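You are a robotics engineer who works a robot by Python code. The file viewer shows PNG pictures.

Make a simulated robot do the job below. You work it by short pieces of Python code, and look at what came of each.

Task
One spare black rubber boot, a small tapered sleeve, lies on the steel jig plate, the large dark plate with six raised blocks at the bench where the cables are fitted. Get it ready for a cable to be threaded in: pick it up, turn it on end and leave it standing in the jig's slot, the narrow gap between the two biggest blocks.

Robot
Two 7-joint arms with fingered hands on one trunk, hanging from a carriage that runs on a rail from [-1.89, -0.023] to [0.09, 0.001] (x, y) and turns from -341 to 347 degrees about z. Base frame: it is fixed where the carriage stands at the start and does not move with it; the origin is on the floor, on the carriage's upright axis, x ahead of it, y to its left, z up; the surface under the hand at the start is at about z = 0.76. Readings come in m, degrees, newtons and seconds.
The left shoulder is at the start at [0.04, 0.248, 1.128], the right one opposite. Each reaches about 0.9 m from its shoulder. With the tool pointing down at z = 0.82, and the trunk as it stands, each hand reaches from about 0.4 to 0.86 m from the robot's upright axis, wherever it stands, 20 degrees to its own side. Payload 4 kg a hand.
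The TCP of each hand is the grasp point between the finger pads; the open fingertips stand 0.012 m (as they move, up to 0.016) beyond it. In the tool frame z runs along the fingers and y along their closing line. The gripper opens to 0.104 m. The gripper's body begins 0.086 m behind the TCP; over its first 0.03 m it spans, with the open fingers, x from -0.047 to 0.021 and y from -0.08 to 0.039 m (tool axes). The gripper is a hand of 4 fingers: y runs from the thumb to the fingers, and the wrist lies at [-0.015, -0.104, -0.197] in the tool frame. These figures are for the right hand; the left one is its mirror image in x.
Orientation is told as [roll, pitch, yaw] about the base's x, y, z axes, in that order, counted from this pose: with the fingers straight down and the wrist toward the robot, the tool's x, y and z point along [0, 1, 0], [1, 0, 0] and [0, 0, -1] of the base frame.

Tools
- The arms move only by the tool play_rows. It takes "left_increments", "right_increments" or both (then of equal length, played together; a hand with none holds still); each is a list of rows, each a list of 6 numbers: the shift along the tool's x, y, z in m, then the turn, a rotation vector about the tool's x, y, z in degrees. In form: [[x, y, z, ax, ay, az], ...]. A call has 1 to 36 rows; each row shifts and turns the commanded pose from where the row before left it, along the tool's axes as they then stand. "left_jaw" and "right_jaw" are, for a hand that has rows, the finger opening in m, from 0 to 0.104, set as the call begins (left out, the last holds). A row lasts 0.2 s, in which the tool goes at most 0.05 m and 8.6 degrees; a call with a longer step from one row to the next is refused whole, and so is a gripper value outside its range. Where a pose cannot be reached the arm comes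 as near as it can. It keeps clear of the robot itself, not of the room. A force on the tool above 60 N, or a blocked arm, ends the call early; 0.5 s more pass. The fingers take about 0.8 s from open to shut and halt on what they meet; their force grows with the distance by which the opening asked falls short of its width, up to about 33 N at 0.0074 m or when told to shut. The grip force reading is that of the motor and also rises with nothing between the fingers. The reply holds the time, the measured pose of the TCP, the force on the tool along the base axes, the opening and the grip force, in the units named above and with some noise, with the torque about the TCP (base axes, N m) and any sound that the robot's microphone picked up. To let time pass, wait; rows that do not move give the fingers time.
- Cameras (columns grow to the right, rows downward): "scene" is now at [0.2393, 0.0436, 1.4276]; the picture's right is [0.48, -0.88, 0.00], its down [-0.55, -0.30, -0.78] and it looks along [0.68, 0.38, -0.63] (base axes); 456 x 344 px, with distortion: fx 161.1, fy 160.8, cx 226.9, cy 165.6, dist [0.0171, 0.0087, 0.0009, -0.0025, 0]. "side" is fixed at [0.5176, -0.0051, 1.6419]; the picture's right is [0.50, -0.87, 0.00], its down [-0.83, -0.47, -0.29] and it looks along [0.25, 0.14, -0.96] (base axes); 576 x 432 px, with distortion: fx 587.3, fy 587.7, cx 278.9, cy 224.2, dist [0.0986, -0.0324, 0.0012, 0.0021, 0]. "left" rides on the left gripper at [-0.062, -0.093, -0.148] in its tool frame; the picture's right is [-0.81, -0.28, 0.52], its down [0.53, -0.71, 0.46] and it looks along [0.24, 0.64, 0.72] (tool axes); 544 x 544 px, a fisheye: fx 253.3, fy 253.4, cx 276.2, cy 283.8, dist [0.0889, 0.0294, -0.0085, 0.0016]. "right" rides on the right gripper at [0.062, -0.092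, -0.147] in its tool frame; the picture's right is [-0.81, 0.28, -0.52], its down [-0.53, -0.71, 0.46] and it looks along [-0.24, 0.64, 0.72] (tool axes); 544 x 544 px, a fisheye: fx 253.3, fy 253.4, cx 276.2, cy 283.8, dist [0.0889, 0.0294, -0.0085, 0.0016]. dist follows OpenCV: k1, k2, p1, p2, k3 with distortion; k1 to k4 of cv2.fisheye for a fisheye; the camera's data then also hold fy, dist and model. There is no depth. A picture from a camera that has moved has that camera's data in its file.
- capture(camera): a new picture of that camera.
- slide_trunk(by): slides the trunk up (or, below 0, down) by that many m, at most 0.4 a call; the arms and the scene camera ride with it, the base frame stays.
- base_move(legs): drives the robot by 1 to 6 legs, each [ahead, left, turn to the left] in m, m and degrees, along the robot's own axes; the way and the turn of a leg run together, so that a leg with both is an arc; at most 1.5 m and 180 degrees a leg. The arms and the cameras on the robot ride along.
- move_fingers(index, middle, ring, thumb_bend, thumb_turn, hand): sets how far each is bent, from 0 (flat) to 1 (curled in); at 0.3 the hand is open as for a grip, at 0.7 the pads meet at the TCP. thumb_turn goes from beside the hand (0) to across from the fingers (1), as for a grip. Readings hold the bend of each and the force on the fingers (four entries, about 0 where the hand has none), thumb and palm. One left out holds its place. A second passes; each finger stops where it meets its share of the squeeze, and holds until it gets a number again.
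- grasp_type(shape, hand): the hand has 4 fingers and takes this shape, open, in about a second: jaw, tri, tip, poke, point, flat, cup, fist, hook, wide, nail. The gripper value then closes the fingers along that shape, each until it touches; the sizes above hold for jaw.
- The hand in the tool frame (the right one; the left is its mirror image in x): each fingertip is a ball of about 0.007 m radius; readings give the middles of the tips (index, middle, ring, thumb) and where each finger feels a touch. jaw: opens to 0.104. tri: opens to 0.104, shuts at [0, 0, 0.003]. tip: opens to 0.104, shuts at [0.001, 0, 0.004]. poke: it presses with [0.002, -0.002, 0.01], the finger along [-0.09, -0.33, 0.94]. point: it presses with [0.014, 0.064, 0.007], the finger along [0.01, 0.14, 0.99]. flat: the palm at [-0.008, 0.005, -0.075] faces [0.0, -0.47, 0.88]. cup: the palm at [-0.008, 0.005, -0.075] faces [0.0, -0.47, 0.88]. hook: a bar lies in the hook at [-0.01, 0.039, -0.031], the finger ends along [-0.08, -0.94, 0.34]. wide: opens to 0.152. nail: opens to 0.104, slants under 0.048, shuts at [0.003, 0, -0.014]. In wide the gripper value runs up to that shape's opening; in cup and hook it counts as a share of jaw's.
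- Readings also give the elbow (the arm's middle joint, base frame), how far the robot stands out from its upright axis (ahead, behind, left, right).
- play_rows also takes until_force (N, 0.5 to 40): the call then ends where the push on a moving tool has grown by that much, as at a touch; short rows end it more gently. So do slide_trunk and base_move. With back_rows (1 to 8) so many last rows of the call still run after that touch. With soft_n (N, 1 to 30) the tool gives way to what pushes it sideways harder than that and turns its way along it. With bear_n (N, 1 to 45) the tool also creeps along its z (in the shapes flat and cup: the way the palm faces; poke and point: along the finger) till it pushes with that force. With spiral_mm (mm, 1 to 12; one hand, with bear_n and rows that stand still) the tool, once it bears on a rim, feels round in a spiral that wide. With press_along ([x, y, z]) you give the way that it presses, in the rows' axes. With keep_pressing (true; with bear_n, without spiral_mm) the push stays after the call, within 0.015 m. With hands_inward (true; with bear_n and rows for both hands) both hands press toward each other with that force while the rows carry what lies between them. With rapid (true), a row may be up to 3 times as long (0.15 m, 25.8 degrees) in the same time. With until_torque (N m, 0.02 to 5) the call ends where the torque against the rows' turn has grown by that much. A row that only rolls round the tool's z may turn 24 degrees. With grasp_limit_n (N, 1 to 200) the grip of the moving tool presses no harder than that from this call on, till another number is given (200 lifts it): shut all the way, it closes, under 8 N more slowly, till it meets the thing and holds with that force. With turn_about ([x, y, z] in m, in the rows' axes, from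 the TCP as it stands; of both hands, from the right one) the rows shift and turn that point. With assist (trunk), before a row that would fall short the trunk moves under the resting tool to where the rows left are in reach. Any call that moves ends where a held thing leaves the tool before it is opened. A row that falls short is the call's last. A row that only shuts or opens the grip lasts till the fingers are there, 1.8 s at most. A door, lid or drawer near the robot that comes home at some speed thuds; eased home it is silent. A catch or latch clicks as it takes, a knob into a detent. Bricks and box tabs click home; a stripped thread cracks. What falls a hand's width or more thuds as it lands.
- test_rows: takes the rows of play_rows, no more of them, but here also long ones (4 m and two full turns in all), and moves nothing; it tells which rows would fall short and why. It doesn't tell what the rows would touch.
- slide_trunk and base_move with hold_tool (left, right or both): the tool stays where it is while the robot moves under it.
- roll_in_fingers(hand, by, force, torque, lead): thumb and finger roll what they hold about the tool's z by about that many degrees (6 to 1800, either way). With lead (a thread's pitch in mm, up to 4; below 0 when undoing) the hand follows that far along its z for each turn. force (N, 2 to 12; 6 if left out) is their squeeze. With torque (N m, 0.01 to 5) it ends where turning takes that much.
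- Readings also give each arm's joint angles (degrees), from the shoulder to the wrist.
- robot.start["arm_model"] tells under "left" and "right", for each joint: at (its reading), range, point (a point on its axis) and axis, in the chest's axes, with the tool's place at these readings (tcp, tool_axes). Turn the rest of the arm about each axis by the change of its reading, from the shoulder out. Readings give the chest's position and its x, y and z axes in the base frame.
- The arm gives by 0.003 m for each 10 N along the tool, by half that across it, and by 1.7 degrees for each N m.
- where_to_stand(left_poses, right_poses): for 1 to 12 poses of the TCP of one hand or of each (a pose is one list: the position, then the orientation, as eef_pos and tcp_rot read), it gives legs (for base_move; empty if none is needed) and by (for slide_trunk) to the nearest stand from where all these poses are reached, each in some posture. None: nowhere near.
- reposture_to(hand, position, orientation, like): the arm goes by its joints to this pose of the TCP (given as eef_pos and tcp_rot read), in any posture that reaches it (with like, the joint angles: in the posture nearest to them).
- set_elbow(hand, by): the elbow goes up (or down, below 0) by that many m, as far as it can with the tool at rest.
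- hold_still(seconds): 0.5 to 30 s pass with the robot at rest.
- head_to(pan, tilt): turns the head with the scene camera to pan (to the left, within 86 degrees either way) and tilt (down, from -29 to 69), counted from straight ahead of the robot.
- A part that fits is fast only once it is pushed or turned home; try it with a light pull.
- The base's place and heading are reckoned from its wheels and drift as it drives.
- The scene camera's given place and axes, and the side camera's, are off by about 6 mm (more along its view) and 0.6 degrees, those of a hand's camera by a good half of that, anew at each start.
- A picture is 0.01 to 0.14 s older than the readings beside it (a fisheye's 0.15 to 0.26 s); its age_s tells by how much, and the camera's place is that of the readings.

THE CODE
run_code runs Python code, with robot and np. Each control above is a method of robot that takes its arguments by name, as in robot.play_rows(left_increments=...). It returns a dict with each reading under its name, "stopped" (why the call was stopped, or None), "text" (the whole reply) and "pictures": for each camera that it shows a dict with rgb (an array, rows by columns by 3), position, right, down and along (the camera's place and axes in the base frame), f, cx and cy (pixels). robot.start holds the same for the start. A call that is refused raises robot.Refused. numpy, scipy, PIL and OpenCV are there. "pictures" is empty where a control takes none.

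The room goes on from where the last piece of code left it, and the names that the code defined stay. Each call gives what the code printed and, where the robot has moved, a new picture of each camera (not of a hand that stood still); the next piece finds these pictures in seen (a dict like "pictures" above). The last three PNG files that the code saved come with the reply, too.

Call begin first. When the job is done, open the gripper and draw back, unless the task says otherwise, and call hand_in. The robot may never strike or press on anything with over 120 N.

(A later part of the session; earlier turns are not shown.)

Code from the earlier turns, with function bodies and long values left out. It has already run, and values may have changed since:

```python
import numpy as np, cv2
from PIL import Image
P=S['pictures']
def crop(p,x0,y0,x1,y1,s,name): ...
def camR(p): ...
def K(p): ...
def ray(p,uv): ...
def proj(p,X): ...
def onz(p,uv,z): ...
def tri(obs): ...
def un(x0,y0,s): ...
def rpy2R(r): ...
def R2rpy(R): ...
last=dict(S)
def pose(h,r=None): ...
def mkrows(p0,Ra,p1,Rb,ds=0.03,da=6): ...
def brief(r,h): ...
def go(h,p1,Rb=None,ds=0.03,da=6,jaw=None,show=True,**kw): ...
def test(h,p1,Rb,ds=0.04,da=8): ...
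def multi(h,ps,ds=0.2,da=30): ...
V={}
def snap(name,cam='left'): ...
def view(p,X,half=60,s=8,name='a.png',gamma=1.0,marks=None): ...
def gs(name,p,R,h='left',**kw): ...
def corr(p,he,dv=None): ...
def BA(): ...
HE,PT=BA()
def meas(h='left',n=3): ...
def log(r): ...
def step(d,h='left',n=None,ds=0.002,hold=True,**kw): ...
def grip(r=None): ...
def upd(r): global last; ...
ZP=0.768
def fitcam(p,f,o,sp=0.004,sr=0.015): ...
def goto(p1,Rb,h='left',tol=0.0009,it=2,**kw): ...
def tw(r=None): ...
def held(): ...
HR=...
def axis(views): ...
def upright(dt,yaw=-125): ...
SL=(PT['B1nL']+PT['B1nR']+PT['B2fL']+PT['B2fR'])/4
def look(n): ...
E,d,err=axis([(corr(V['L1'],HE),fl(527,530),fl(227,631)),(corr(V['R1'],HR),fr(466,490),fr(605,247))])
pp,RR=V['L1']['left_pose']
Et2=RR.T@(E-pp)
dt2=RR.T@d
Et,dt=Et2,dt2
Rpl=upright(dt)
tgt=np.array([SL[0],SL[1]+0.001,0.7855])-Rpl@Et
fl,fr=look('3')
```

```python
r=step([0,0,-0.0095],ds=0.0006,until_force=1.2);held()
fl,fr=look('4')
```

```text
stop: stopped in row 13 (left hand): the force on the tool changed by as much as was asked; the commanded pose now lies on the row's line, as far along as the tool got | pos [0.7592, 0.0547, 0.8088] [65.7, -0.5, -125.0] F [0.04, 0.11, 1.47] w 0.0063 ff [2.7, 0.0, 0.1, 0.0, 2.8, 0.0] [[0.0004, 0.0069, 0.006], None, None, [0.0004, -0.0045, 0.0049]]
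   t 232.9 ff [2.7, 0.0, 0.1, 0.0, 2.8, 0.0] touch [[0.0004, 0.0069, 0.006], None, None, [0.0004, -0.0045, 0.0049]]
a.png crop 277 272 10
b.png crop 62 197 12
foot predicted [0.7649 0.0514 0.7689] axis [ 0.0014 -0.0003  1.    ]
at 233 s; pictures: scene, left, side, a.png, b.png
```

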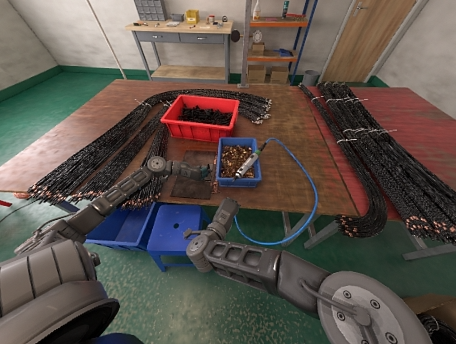

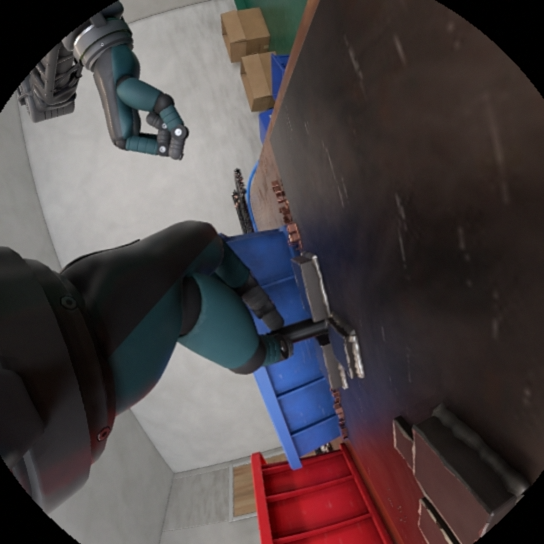

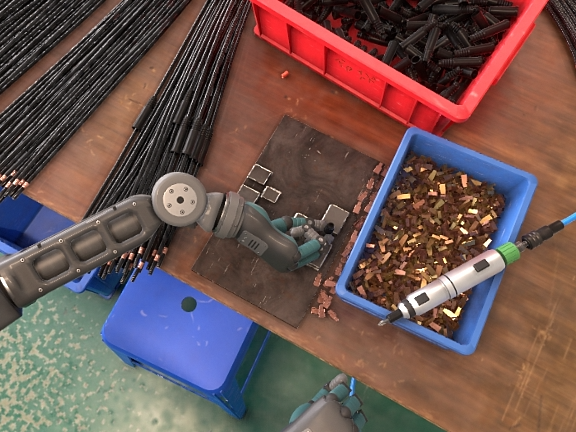

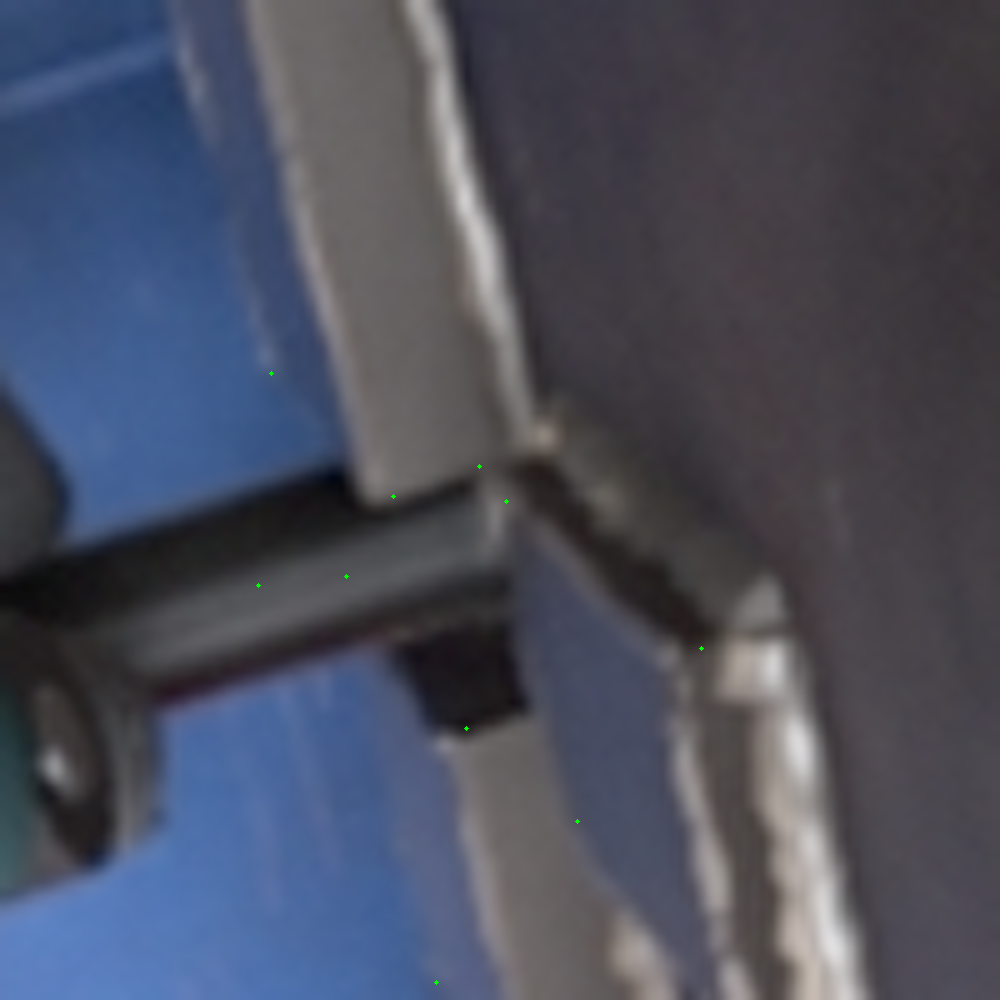

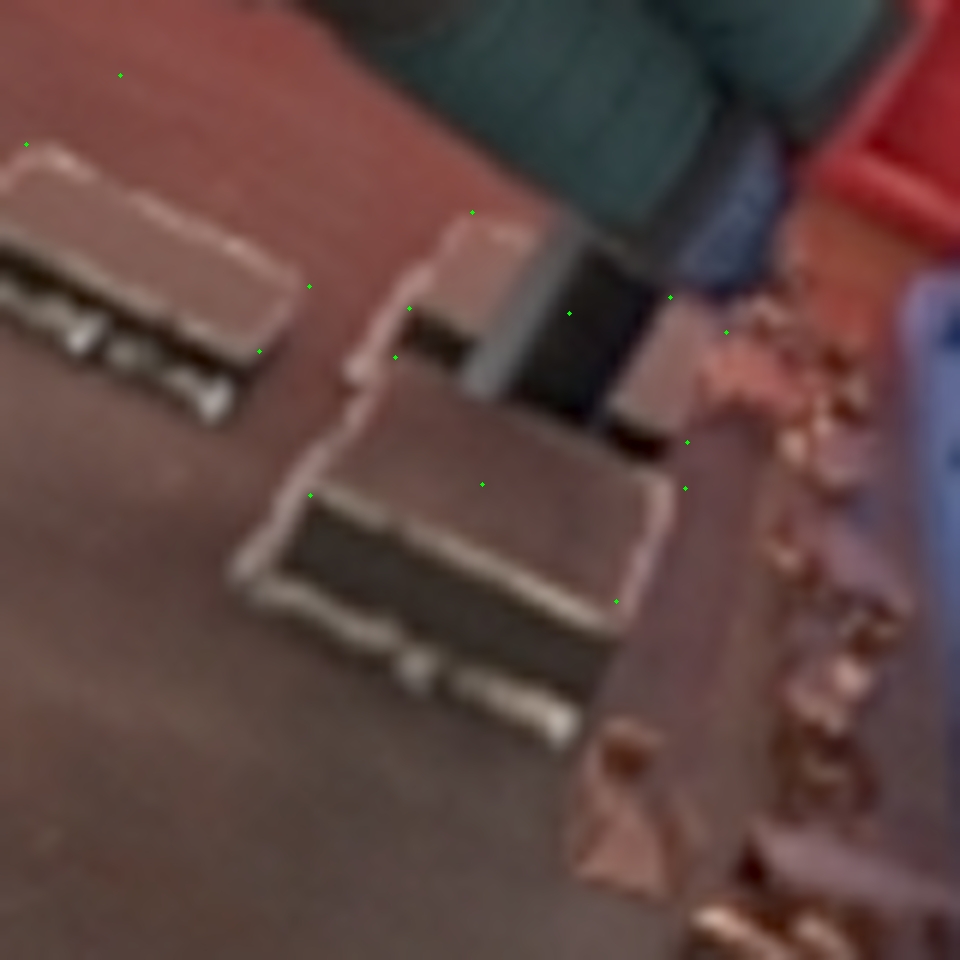

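```python
for j in (0.012,0.017,0.024):
    r=upd(robot.play_rows(left_increments=[[0]*6]*4,left_jaw=j));print(j,r['left_gripper_width'],r['left_finger forces'],r['left_fingertips'],r['left_eef_pos'],r.get('left_mean force'))
r=upd(robot.hold_still(seconds=1.0))
fl,fr=look('5')
s=snap('s6','side');crop(s,280,180,370,280,10,'c.png')
```

```text
0.012 0.0107 [0.0, 0.0, 0.0, 0.0, 0.1, 0.0] [[-0.0017, 0.0133, 0.0038], [0.0091, -0.0031, -0.0476], [0.0247, -0.0073, -0.0551], [-0.0005, -0.0133, 0.0029]] [0.7592, 0.0546, 0.8086] [-0.03, 0.12, 0.31]
0.017 0.0157 [0.0, 0.0, 0.0, 0.0, 0.1, 0.1] [[0.0004, 0.0142, 0.0042], [0.0094, -0.0036, -0.0464], [0.0247, -0.0073, -0.0551], [0.0007, -0.0171, 0.0032]] [0.7592, 0.0546, 0.8086] [-0.25, 0.29, 0.04]
0.024 0.0224 [0.1, 0.1, 0.1, 0.0, 0.0, 0.0] [[-0.0001, 0.0185, 0.0035], [0.0094, -0.0036, -0.0464], [0.0247, -0.0073, -0.0551], [0.0001, -0.0196, 0.0038]] [0.7592, 0.0546, 0.8086] [0.08, -0.07, 0.1]
a.png crop 277 272 10
b.png crop 62 197 12
foot predicted [0.7649 0.0513 0.7687] axis [ 0.0014 -0.0003  1.    ]
at 238 s; pictures: scene, left, side, a.png, b.png, c.png
```

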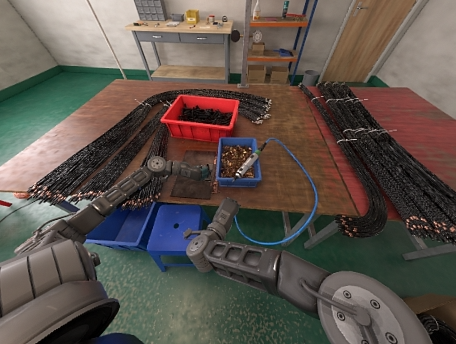

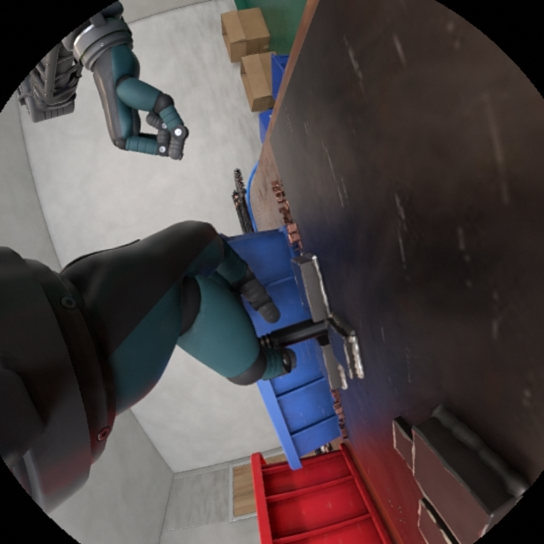

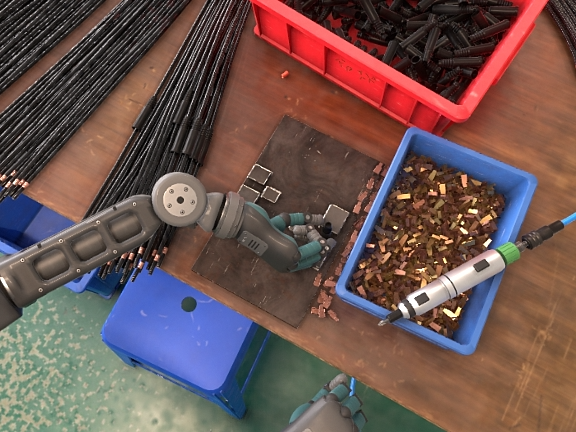

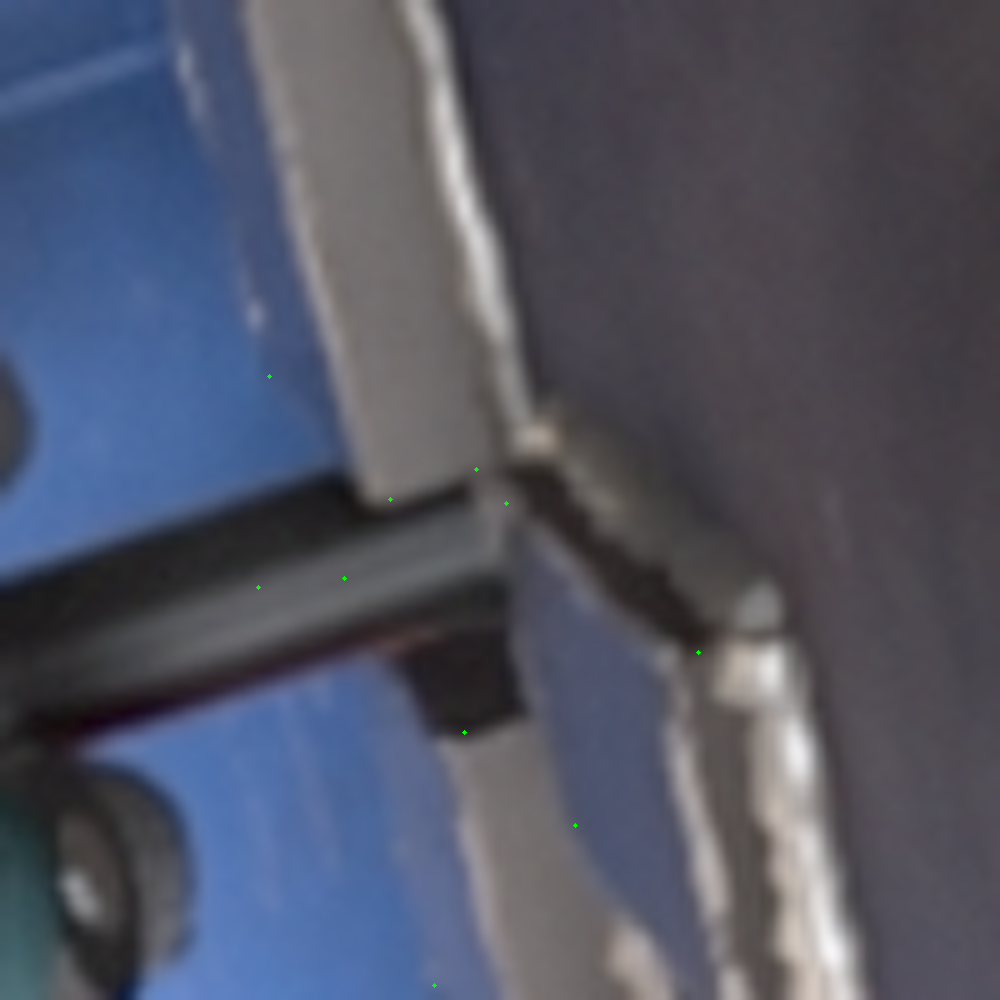

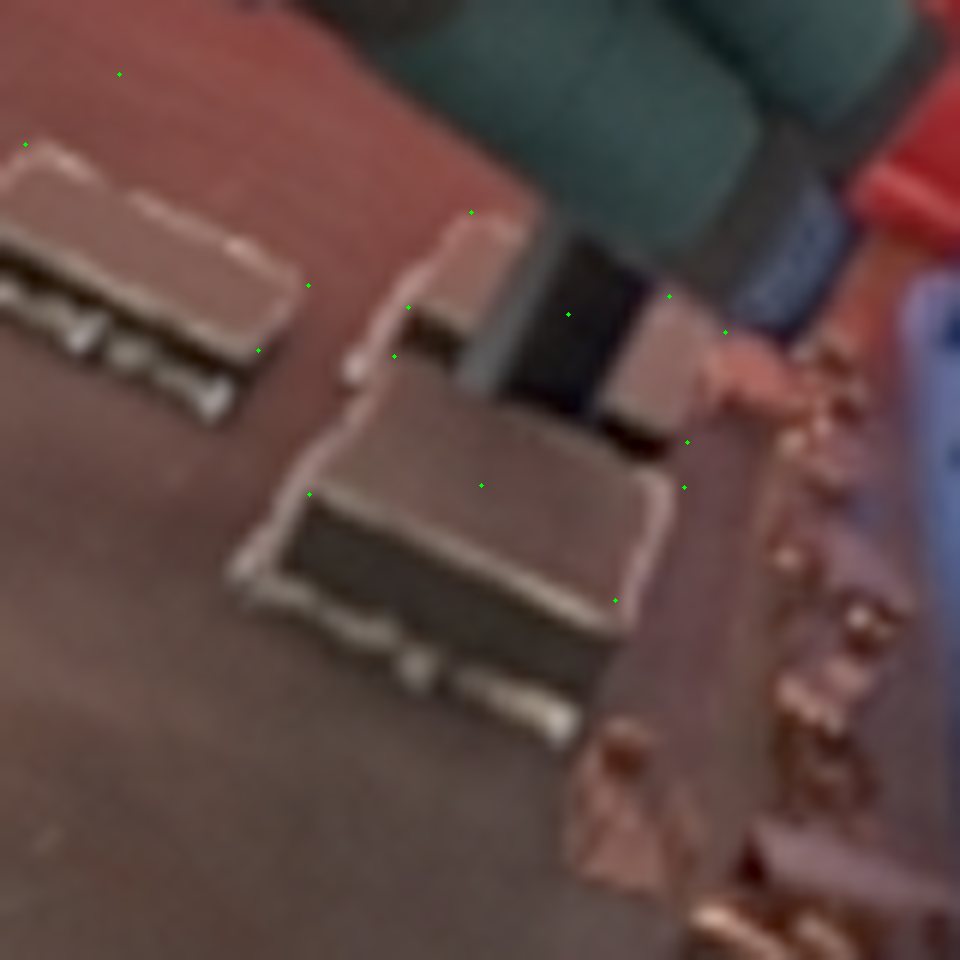

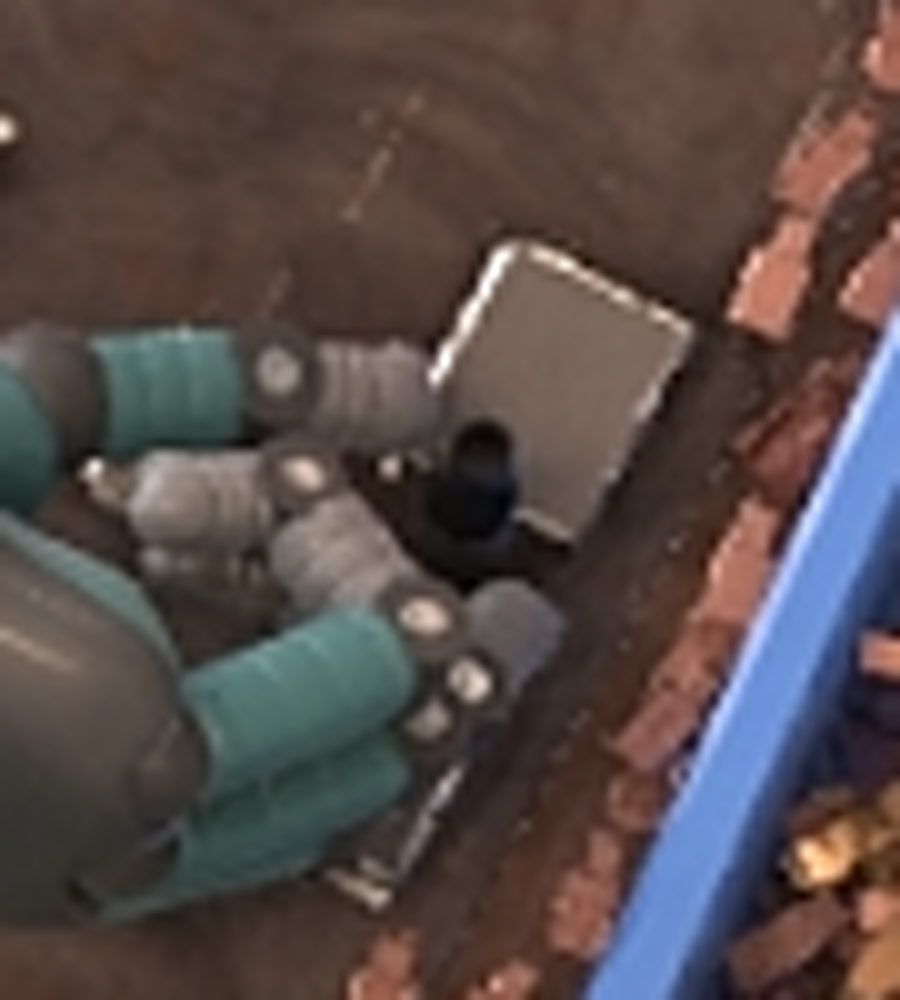

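```python
r=upd(robot.play_rows(left_increments=[[0,0,-0.002,0,0,0]]*20));brief(r,'left')
r=step([-0.005,0.012,0.05],ds=0.005)
p=snap('L6');pr=snap('R6','right')
fl=view(corr(p,HE),[0.765,0.05,0.80],55,9,'a.png',0.7);fr=view(corr(pr,HR),[0.765,0.05,0.80],45,11,'b.png',0.7)
s=snap('s7','side');crop(s,280,180,370,280,10,'c.png')
```

```text
t 242.4 stopped None left pos [0.7283, 0.0762, 0.8251] rot [65.7, -0.5, -125.0] F [0.2, 0.2, 0.4] w 0.0224 ff 0.1
stop: None | pos [0.7229, 0.0879, 0.8756] [65.7, -0.6, -125.0] F [-0.03, -0.24, -0.08] w 0.0224 ff [0.0, 0.0, 0.1, 0.0, 0.1, 0.1] None
a.png crop 303 274 9
b.png crop 69 170 11
at 246 s; pictures: scene, left, side, a.png, b.png, c.png
```

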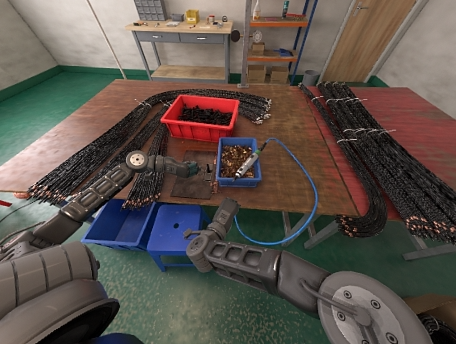

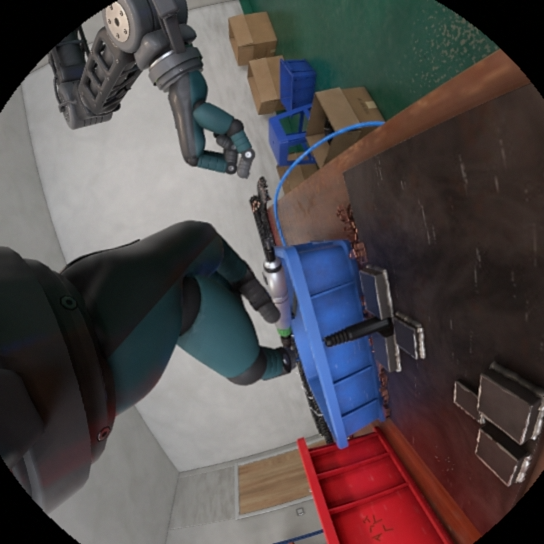

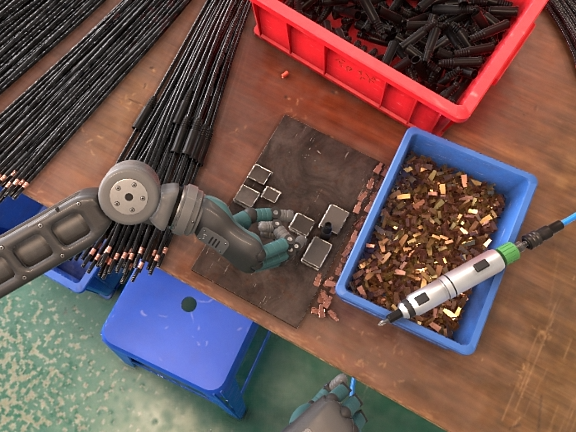

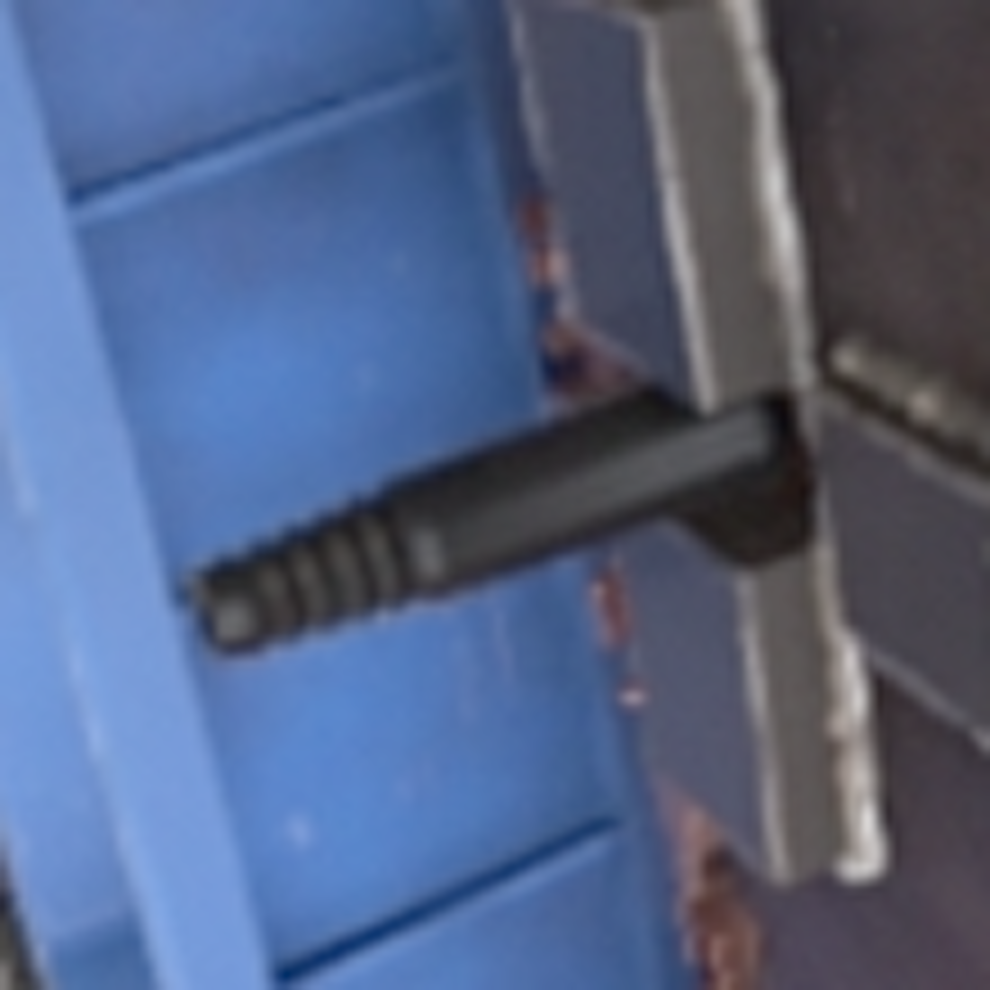

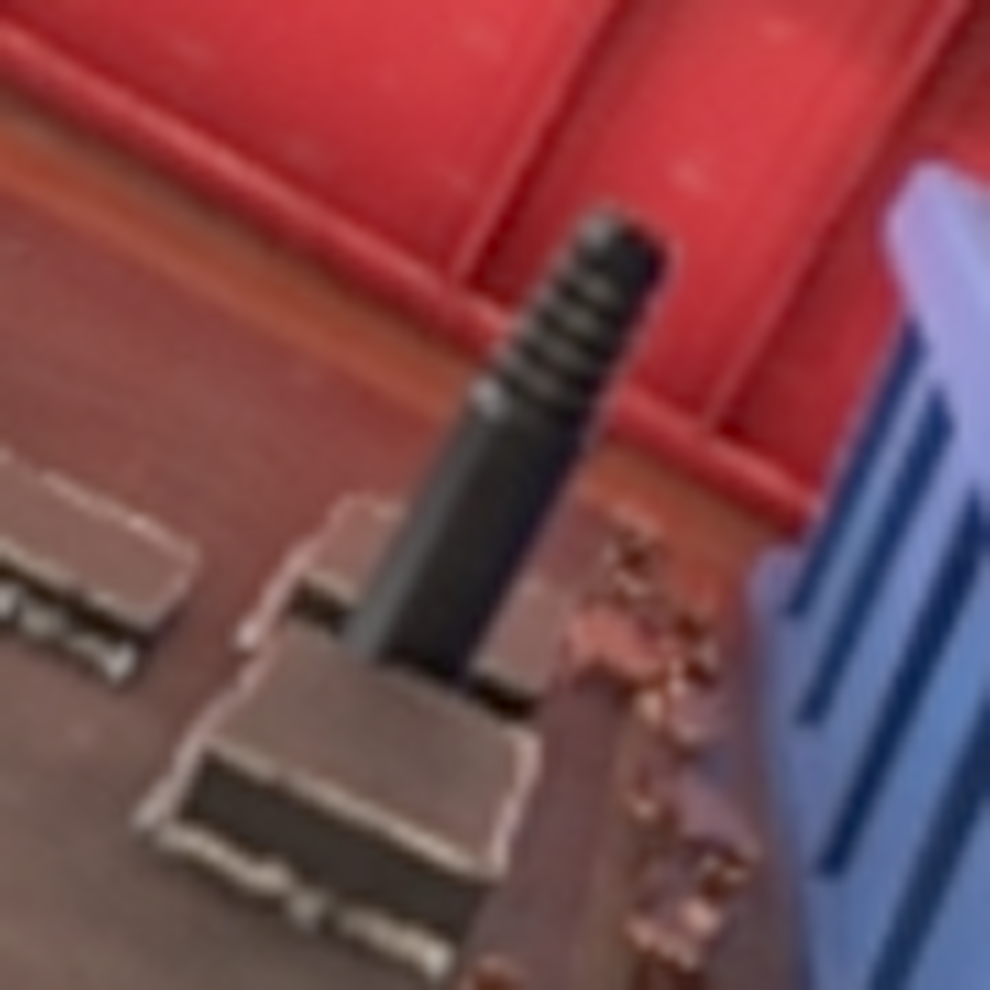

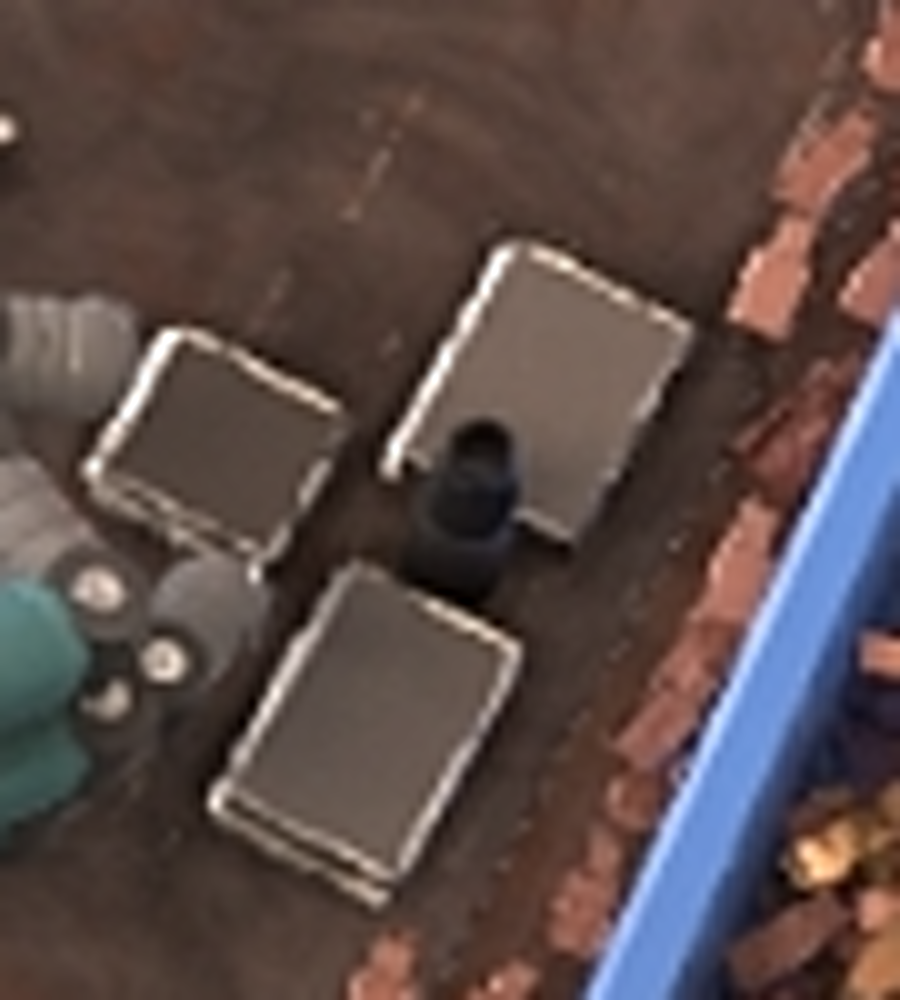

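```python
T,d,err=axis([(corr(V['L6'],HE),fl(207,616),fl(640,460)),(corr(V['R6'],HR),fr(632,228),fr(412,650))])
print('top',T,'axis',-d,'lean deg',np.degrees(np.arccos(abs(d[2]))),'foot',T+d*(ZP-T[2])/d[2],'slot',SL)
r=go('left',[0.69,0.15,0.96],[50,0,-110],ds=0.012)
r=go('left',[0.64,0.22,1.03],[0,0,-30],ds=0.015)
r=go('right',[0.53,-0.12,0.92],[0,-20,-23],ds=0.012,da=3,until_force=6)
r=go('right',[0.48,-0.28,1.03],[0,0,-25],ds=0.02)
r=upd(robot.grasp_type(shape='jaw',hand='right'));r=upd(robot.grasp_type(shape='jaw',hand='left'))
r=upd(robot.hold_still(seconds=8));print(r['left_gripper_width'],r['right_gripper_width'])
s=snap('s8','side');crop(s,280,180,370,280,10,'a.png')
p=snap('L7');view(corr(p,HE),[0.765,0.05,0.80],40,12,'b.png',0.7)
Image.fromarray(np.hstack([P['side']['rgb'],s['rgb']])).save('c.png')
```

```text
top [0.7648 0.052  0.8333] axis [-0.015   0.0172  0.9997] lean deg 1.3058085271476172 foot [0.7658 0.0509 0.768 ] slot [0.765  0.0496 0.7798]
t 248.0 stopped None left pos [0.6906, 0.1507, 0.9594] rot [49.9, 0.0, -109.9] F [-0.3, -0.6, -0.5] w 0.0224 ff 0.0
t 251.6 stopped None left pos [0.6413, 0.2187, 1.029] rot [0.4, -0.3, -29.9] F [0.2, 0.1, 0.2] w 0.0224 ff 0.0
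t 256.6 stopped None right pos [0.5285, -0.1206, 0.9185] rot [-0.1, -20.3, -23.0] F [-0.3, -0.8, 0.3] w 0.0 ff 0.0
t 259.2 stopped None right pos [0.4818, -0.2811, 1.0316] rot [0.0, 0.6, -25.2] F [-0.9, -0.6, -0.7] w 0.0 ff 0.1
0.0979 0.0994
b.png crop 309 220 12
at 271 s; pictures: scene, right, left, side, a.png, b.png, c.png
```

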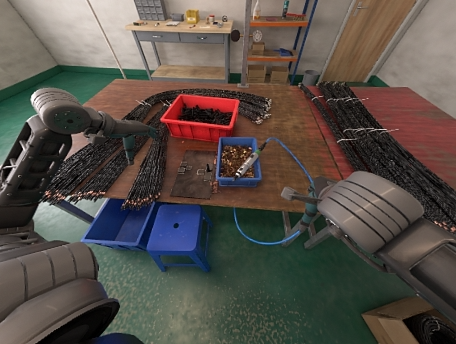

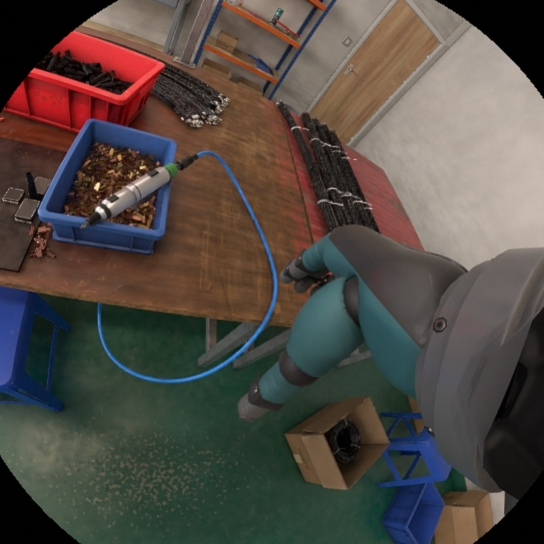

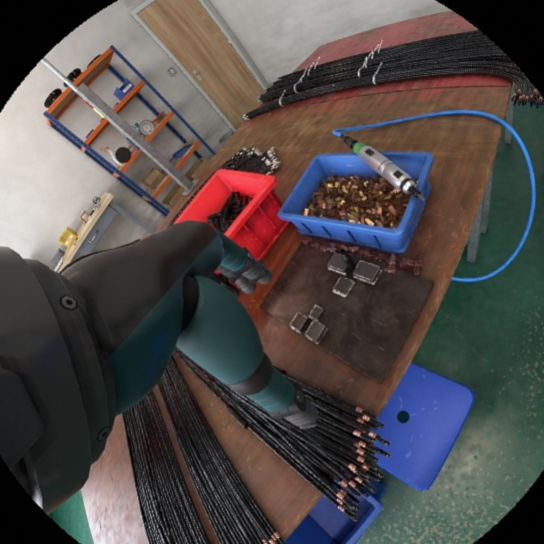

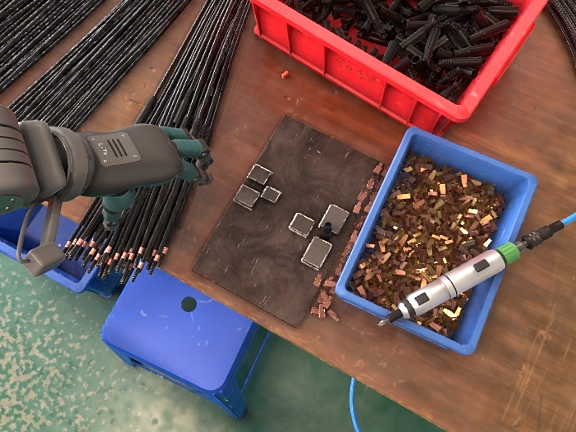

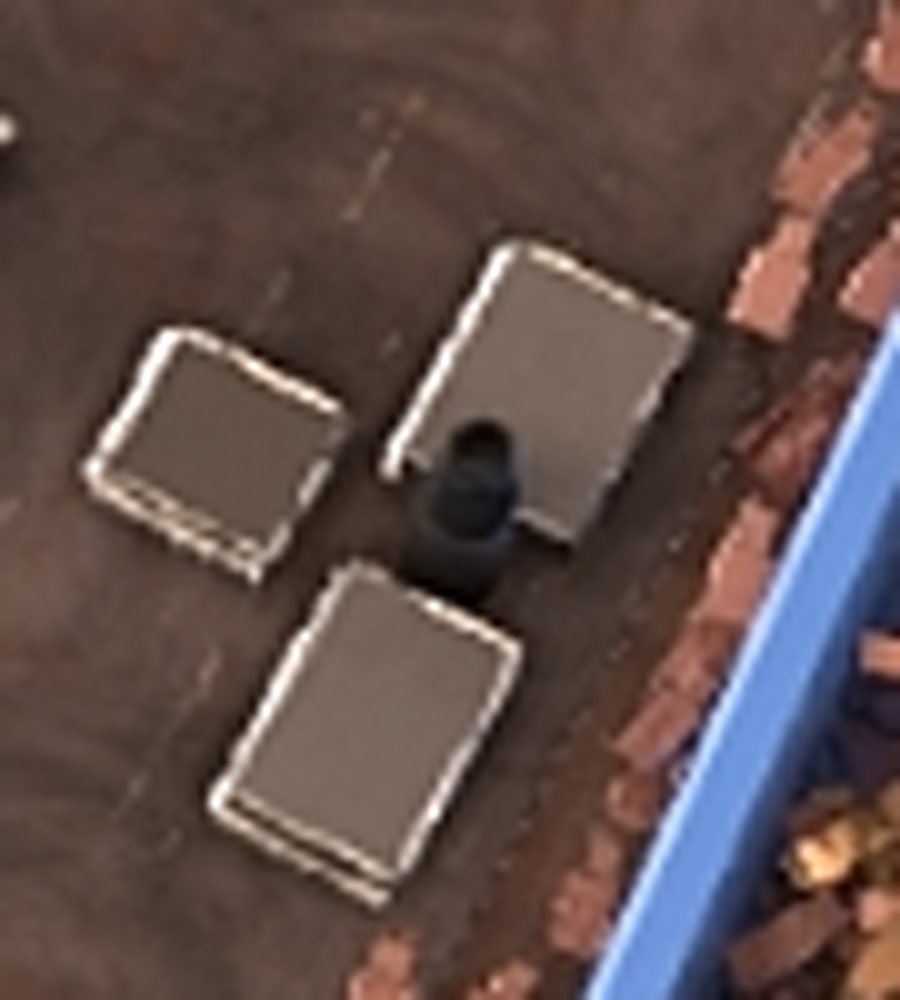

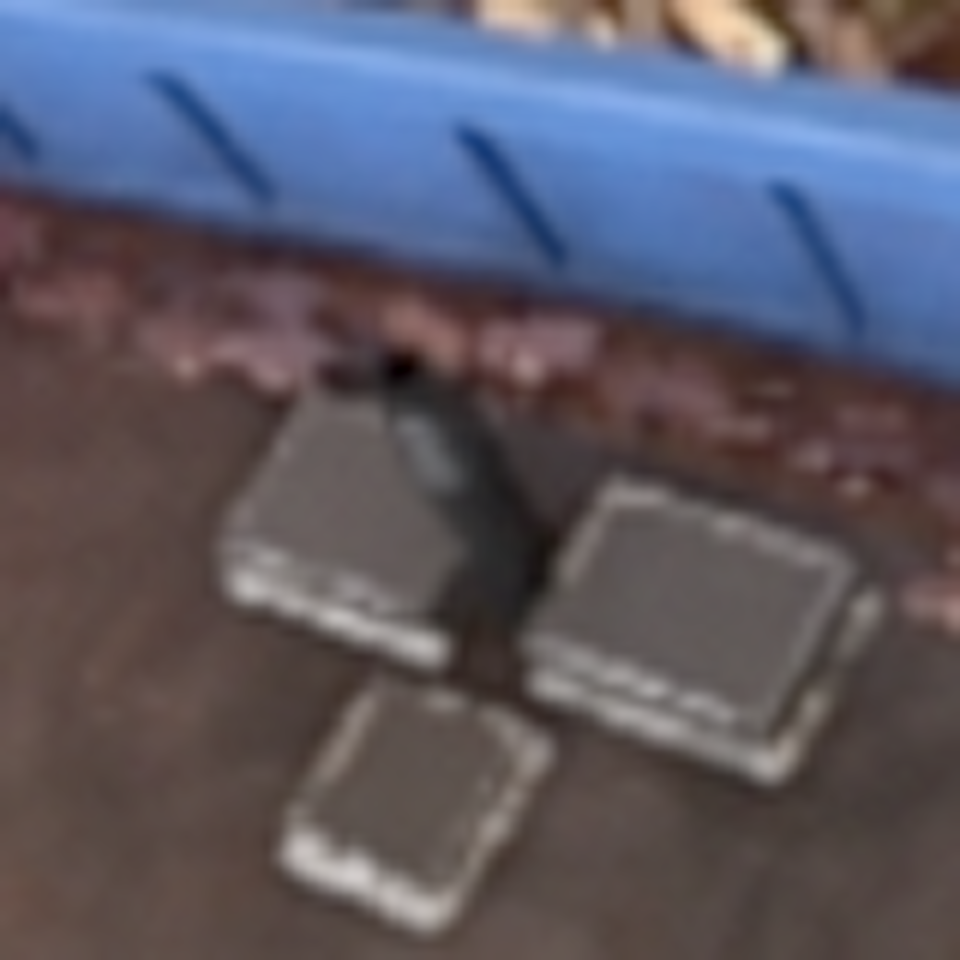

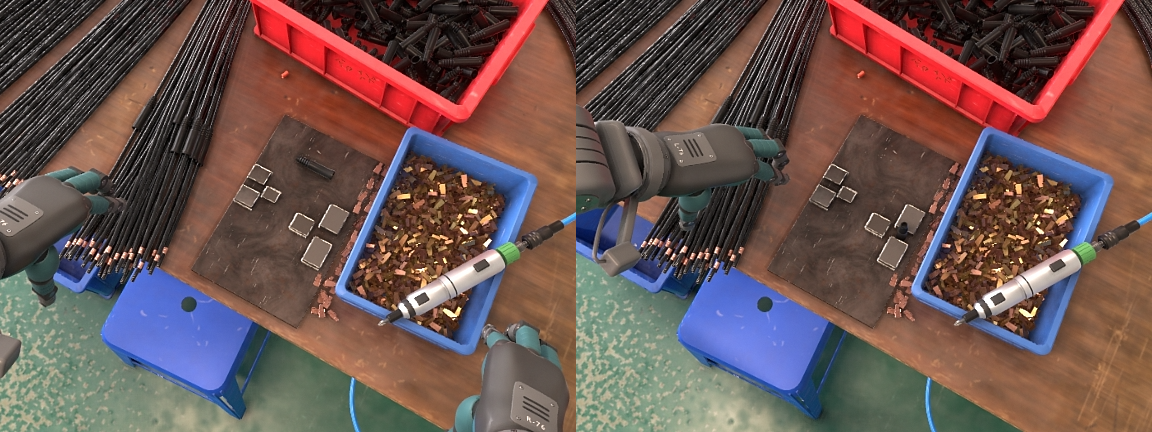

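Request:
hand_in()

```text
Handed in.
```

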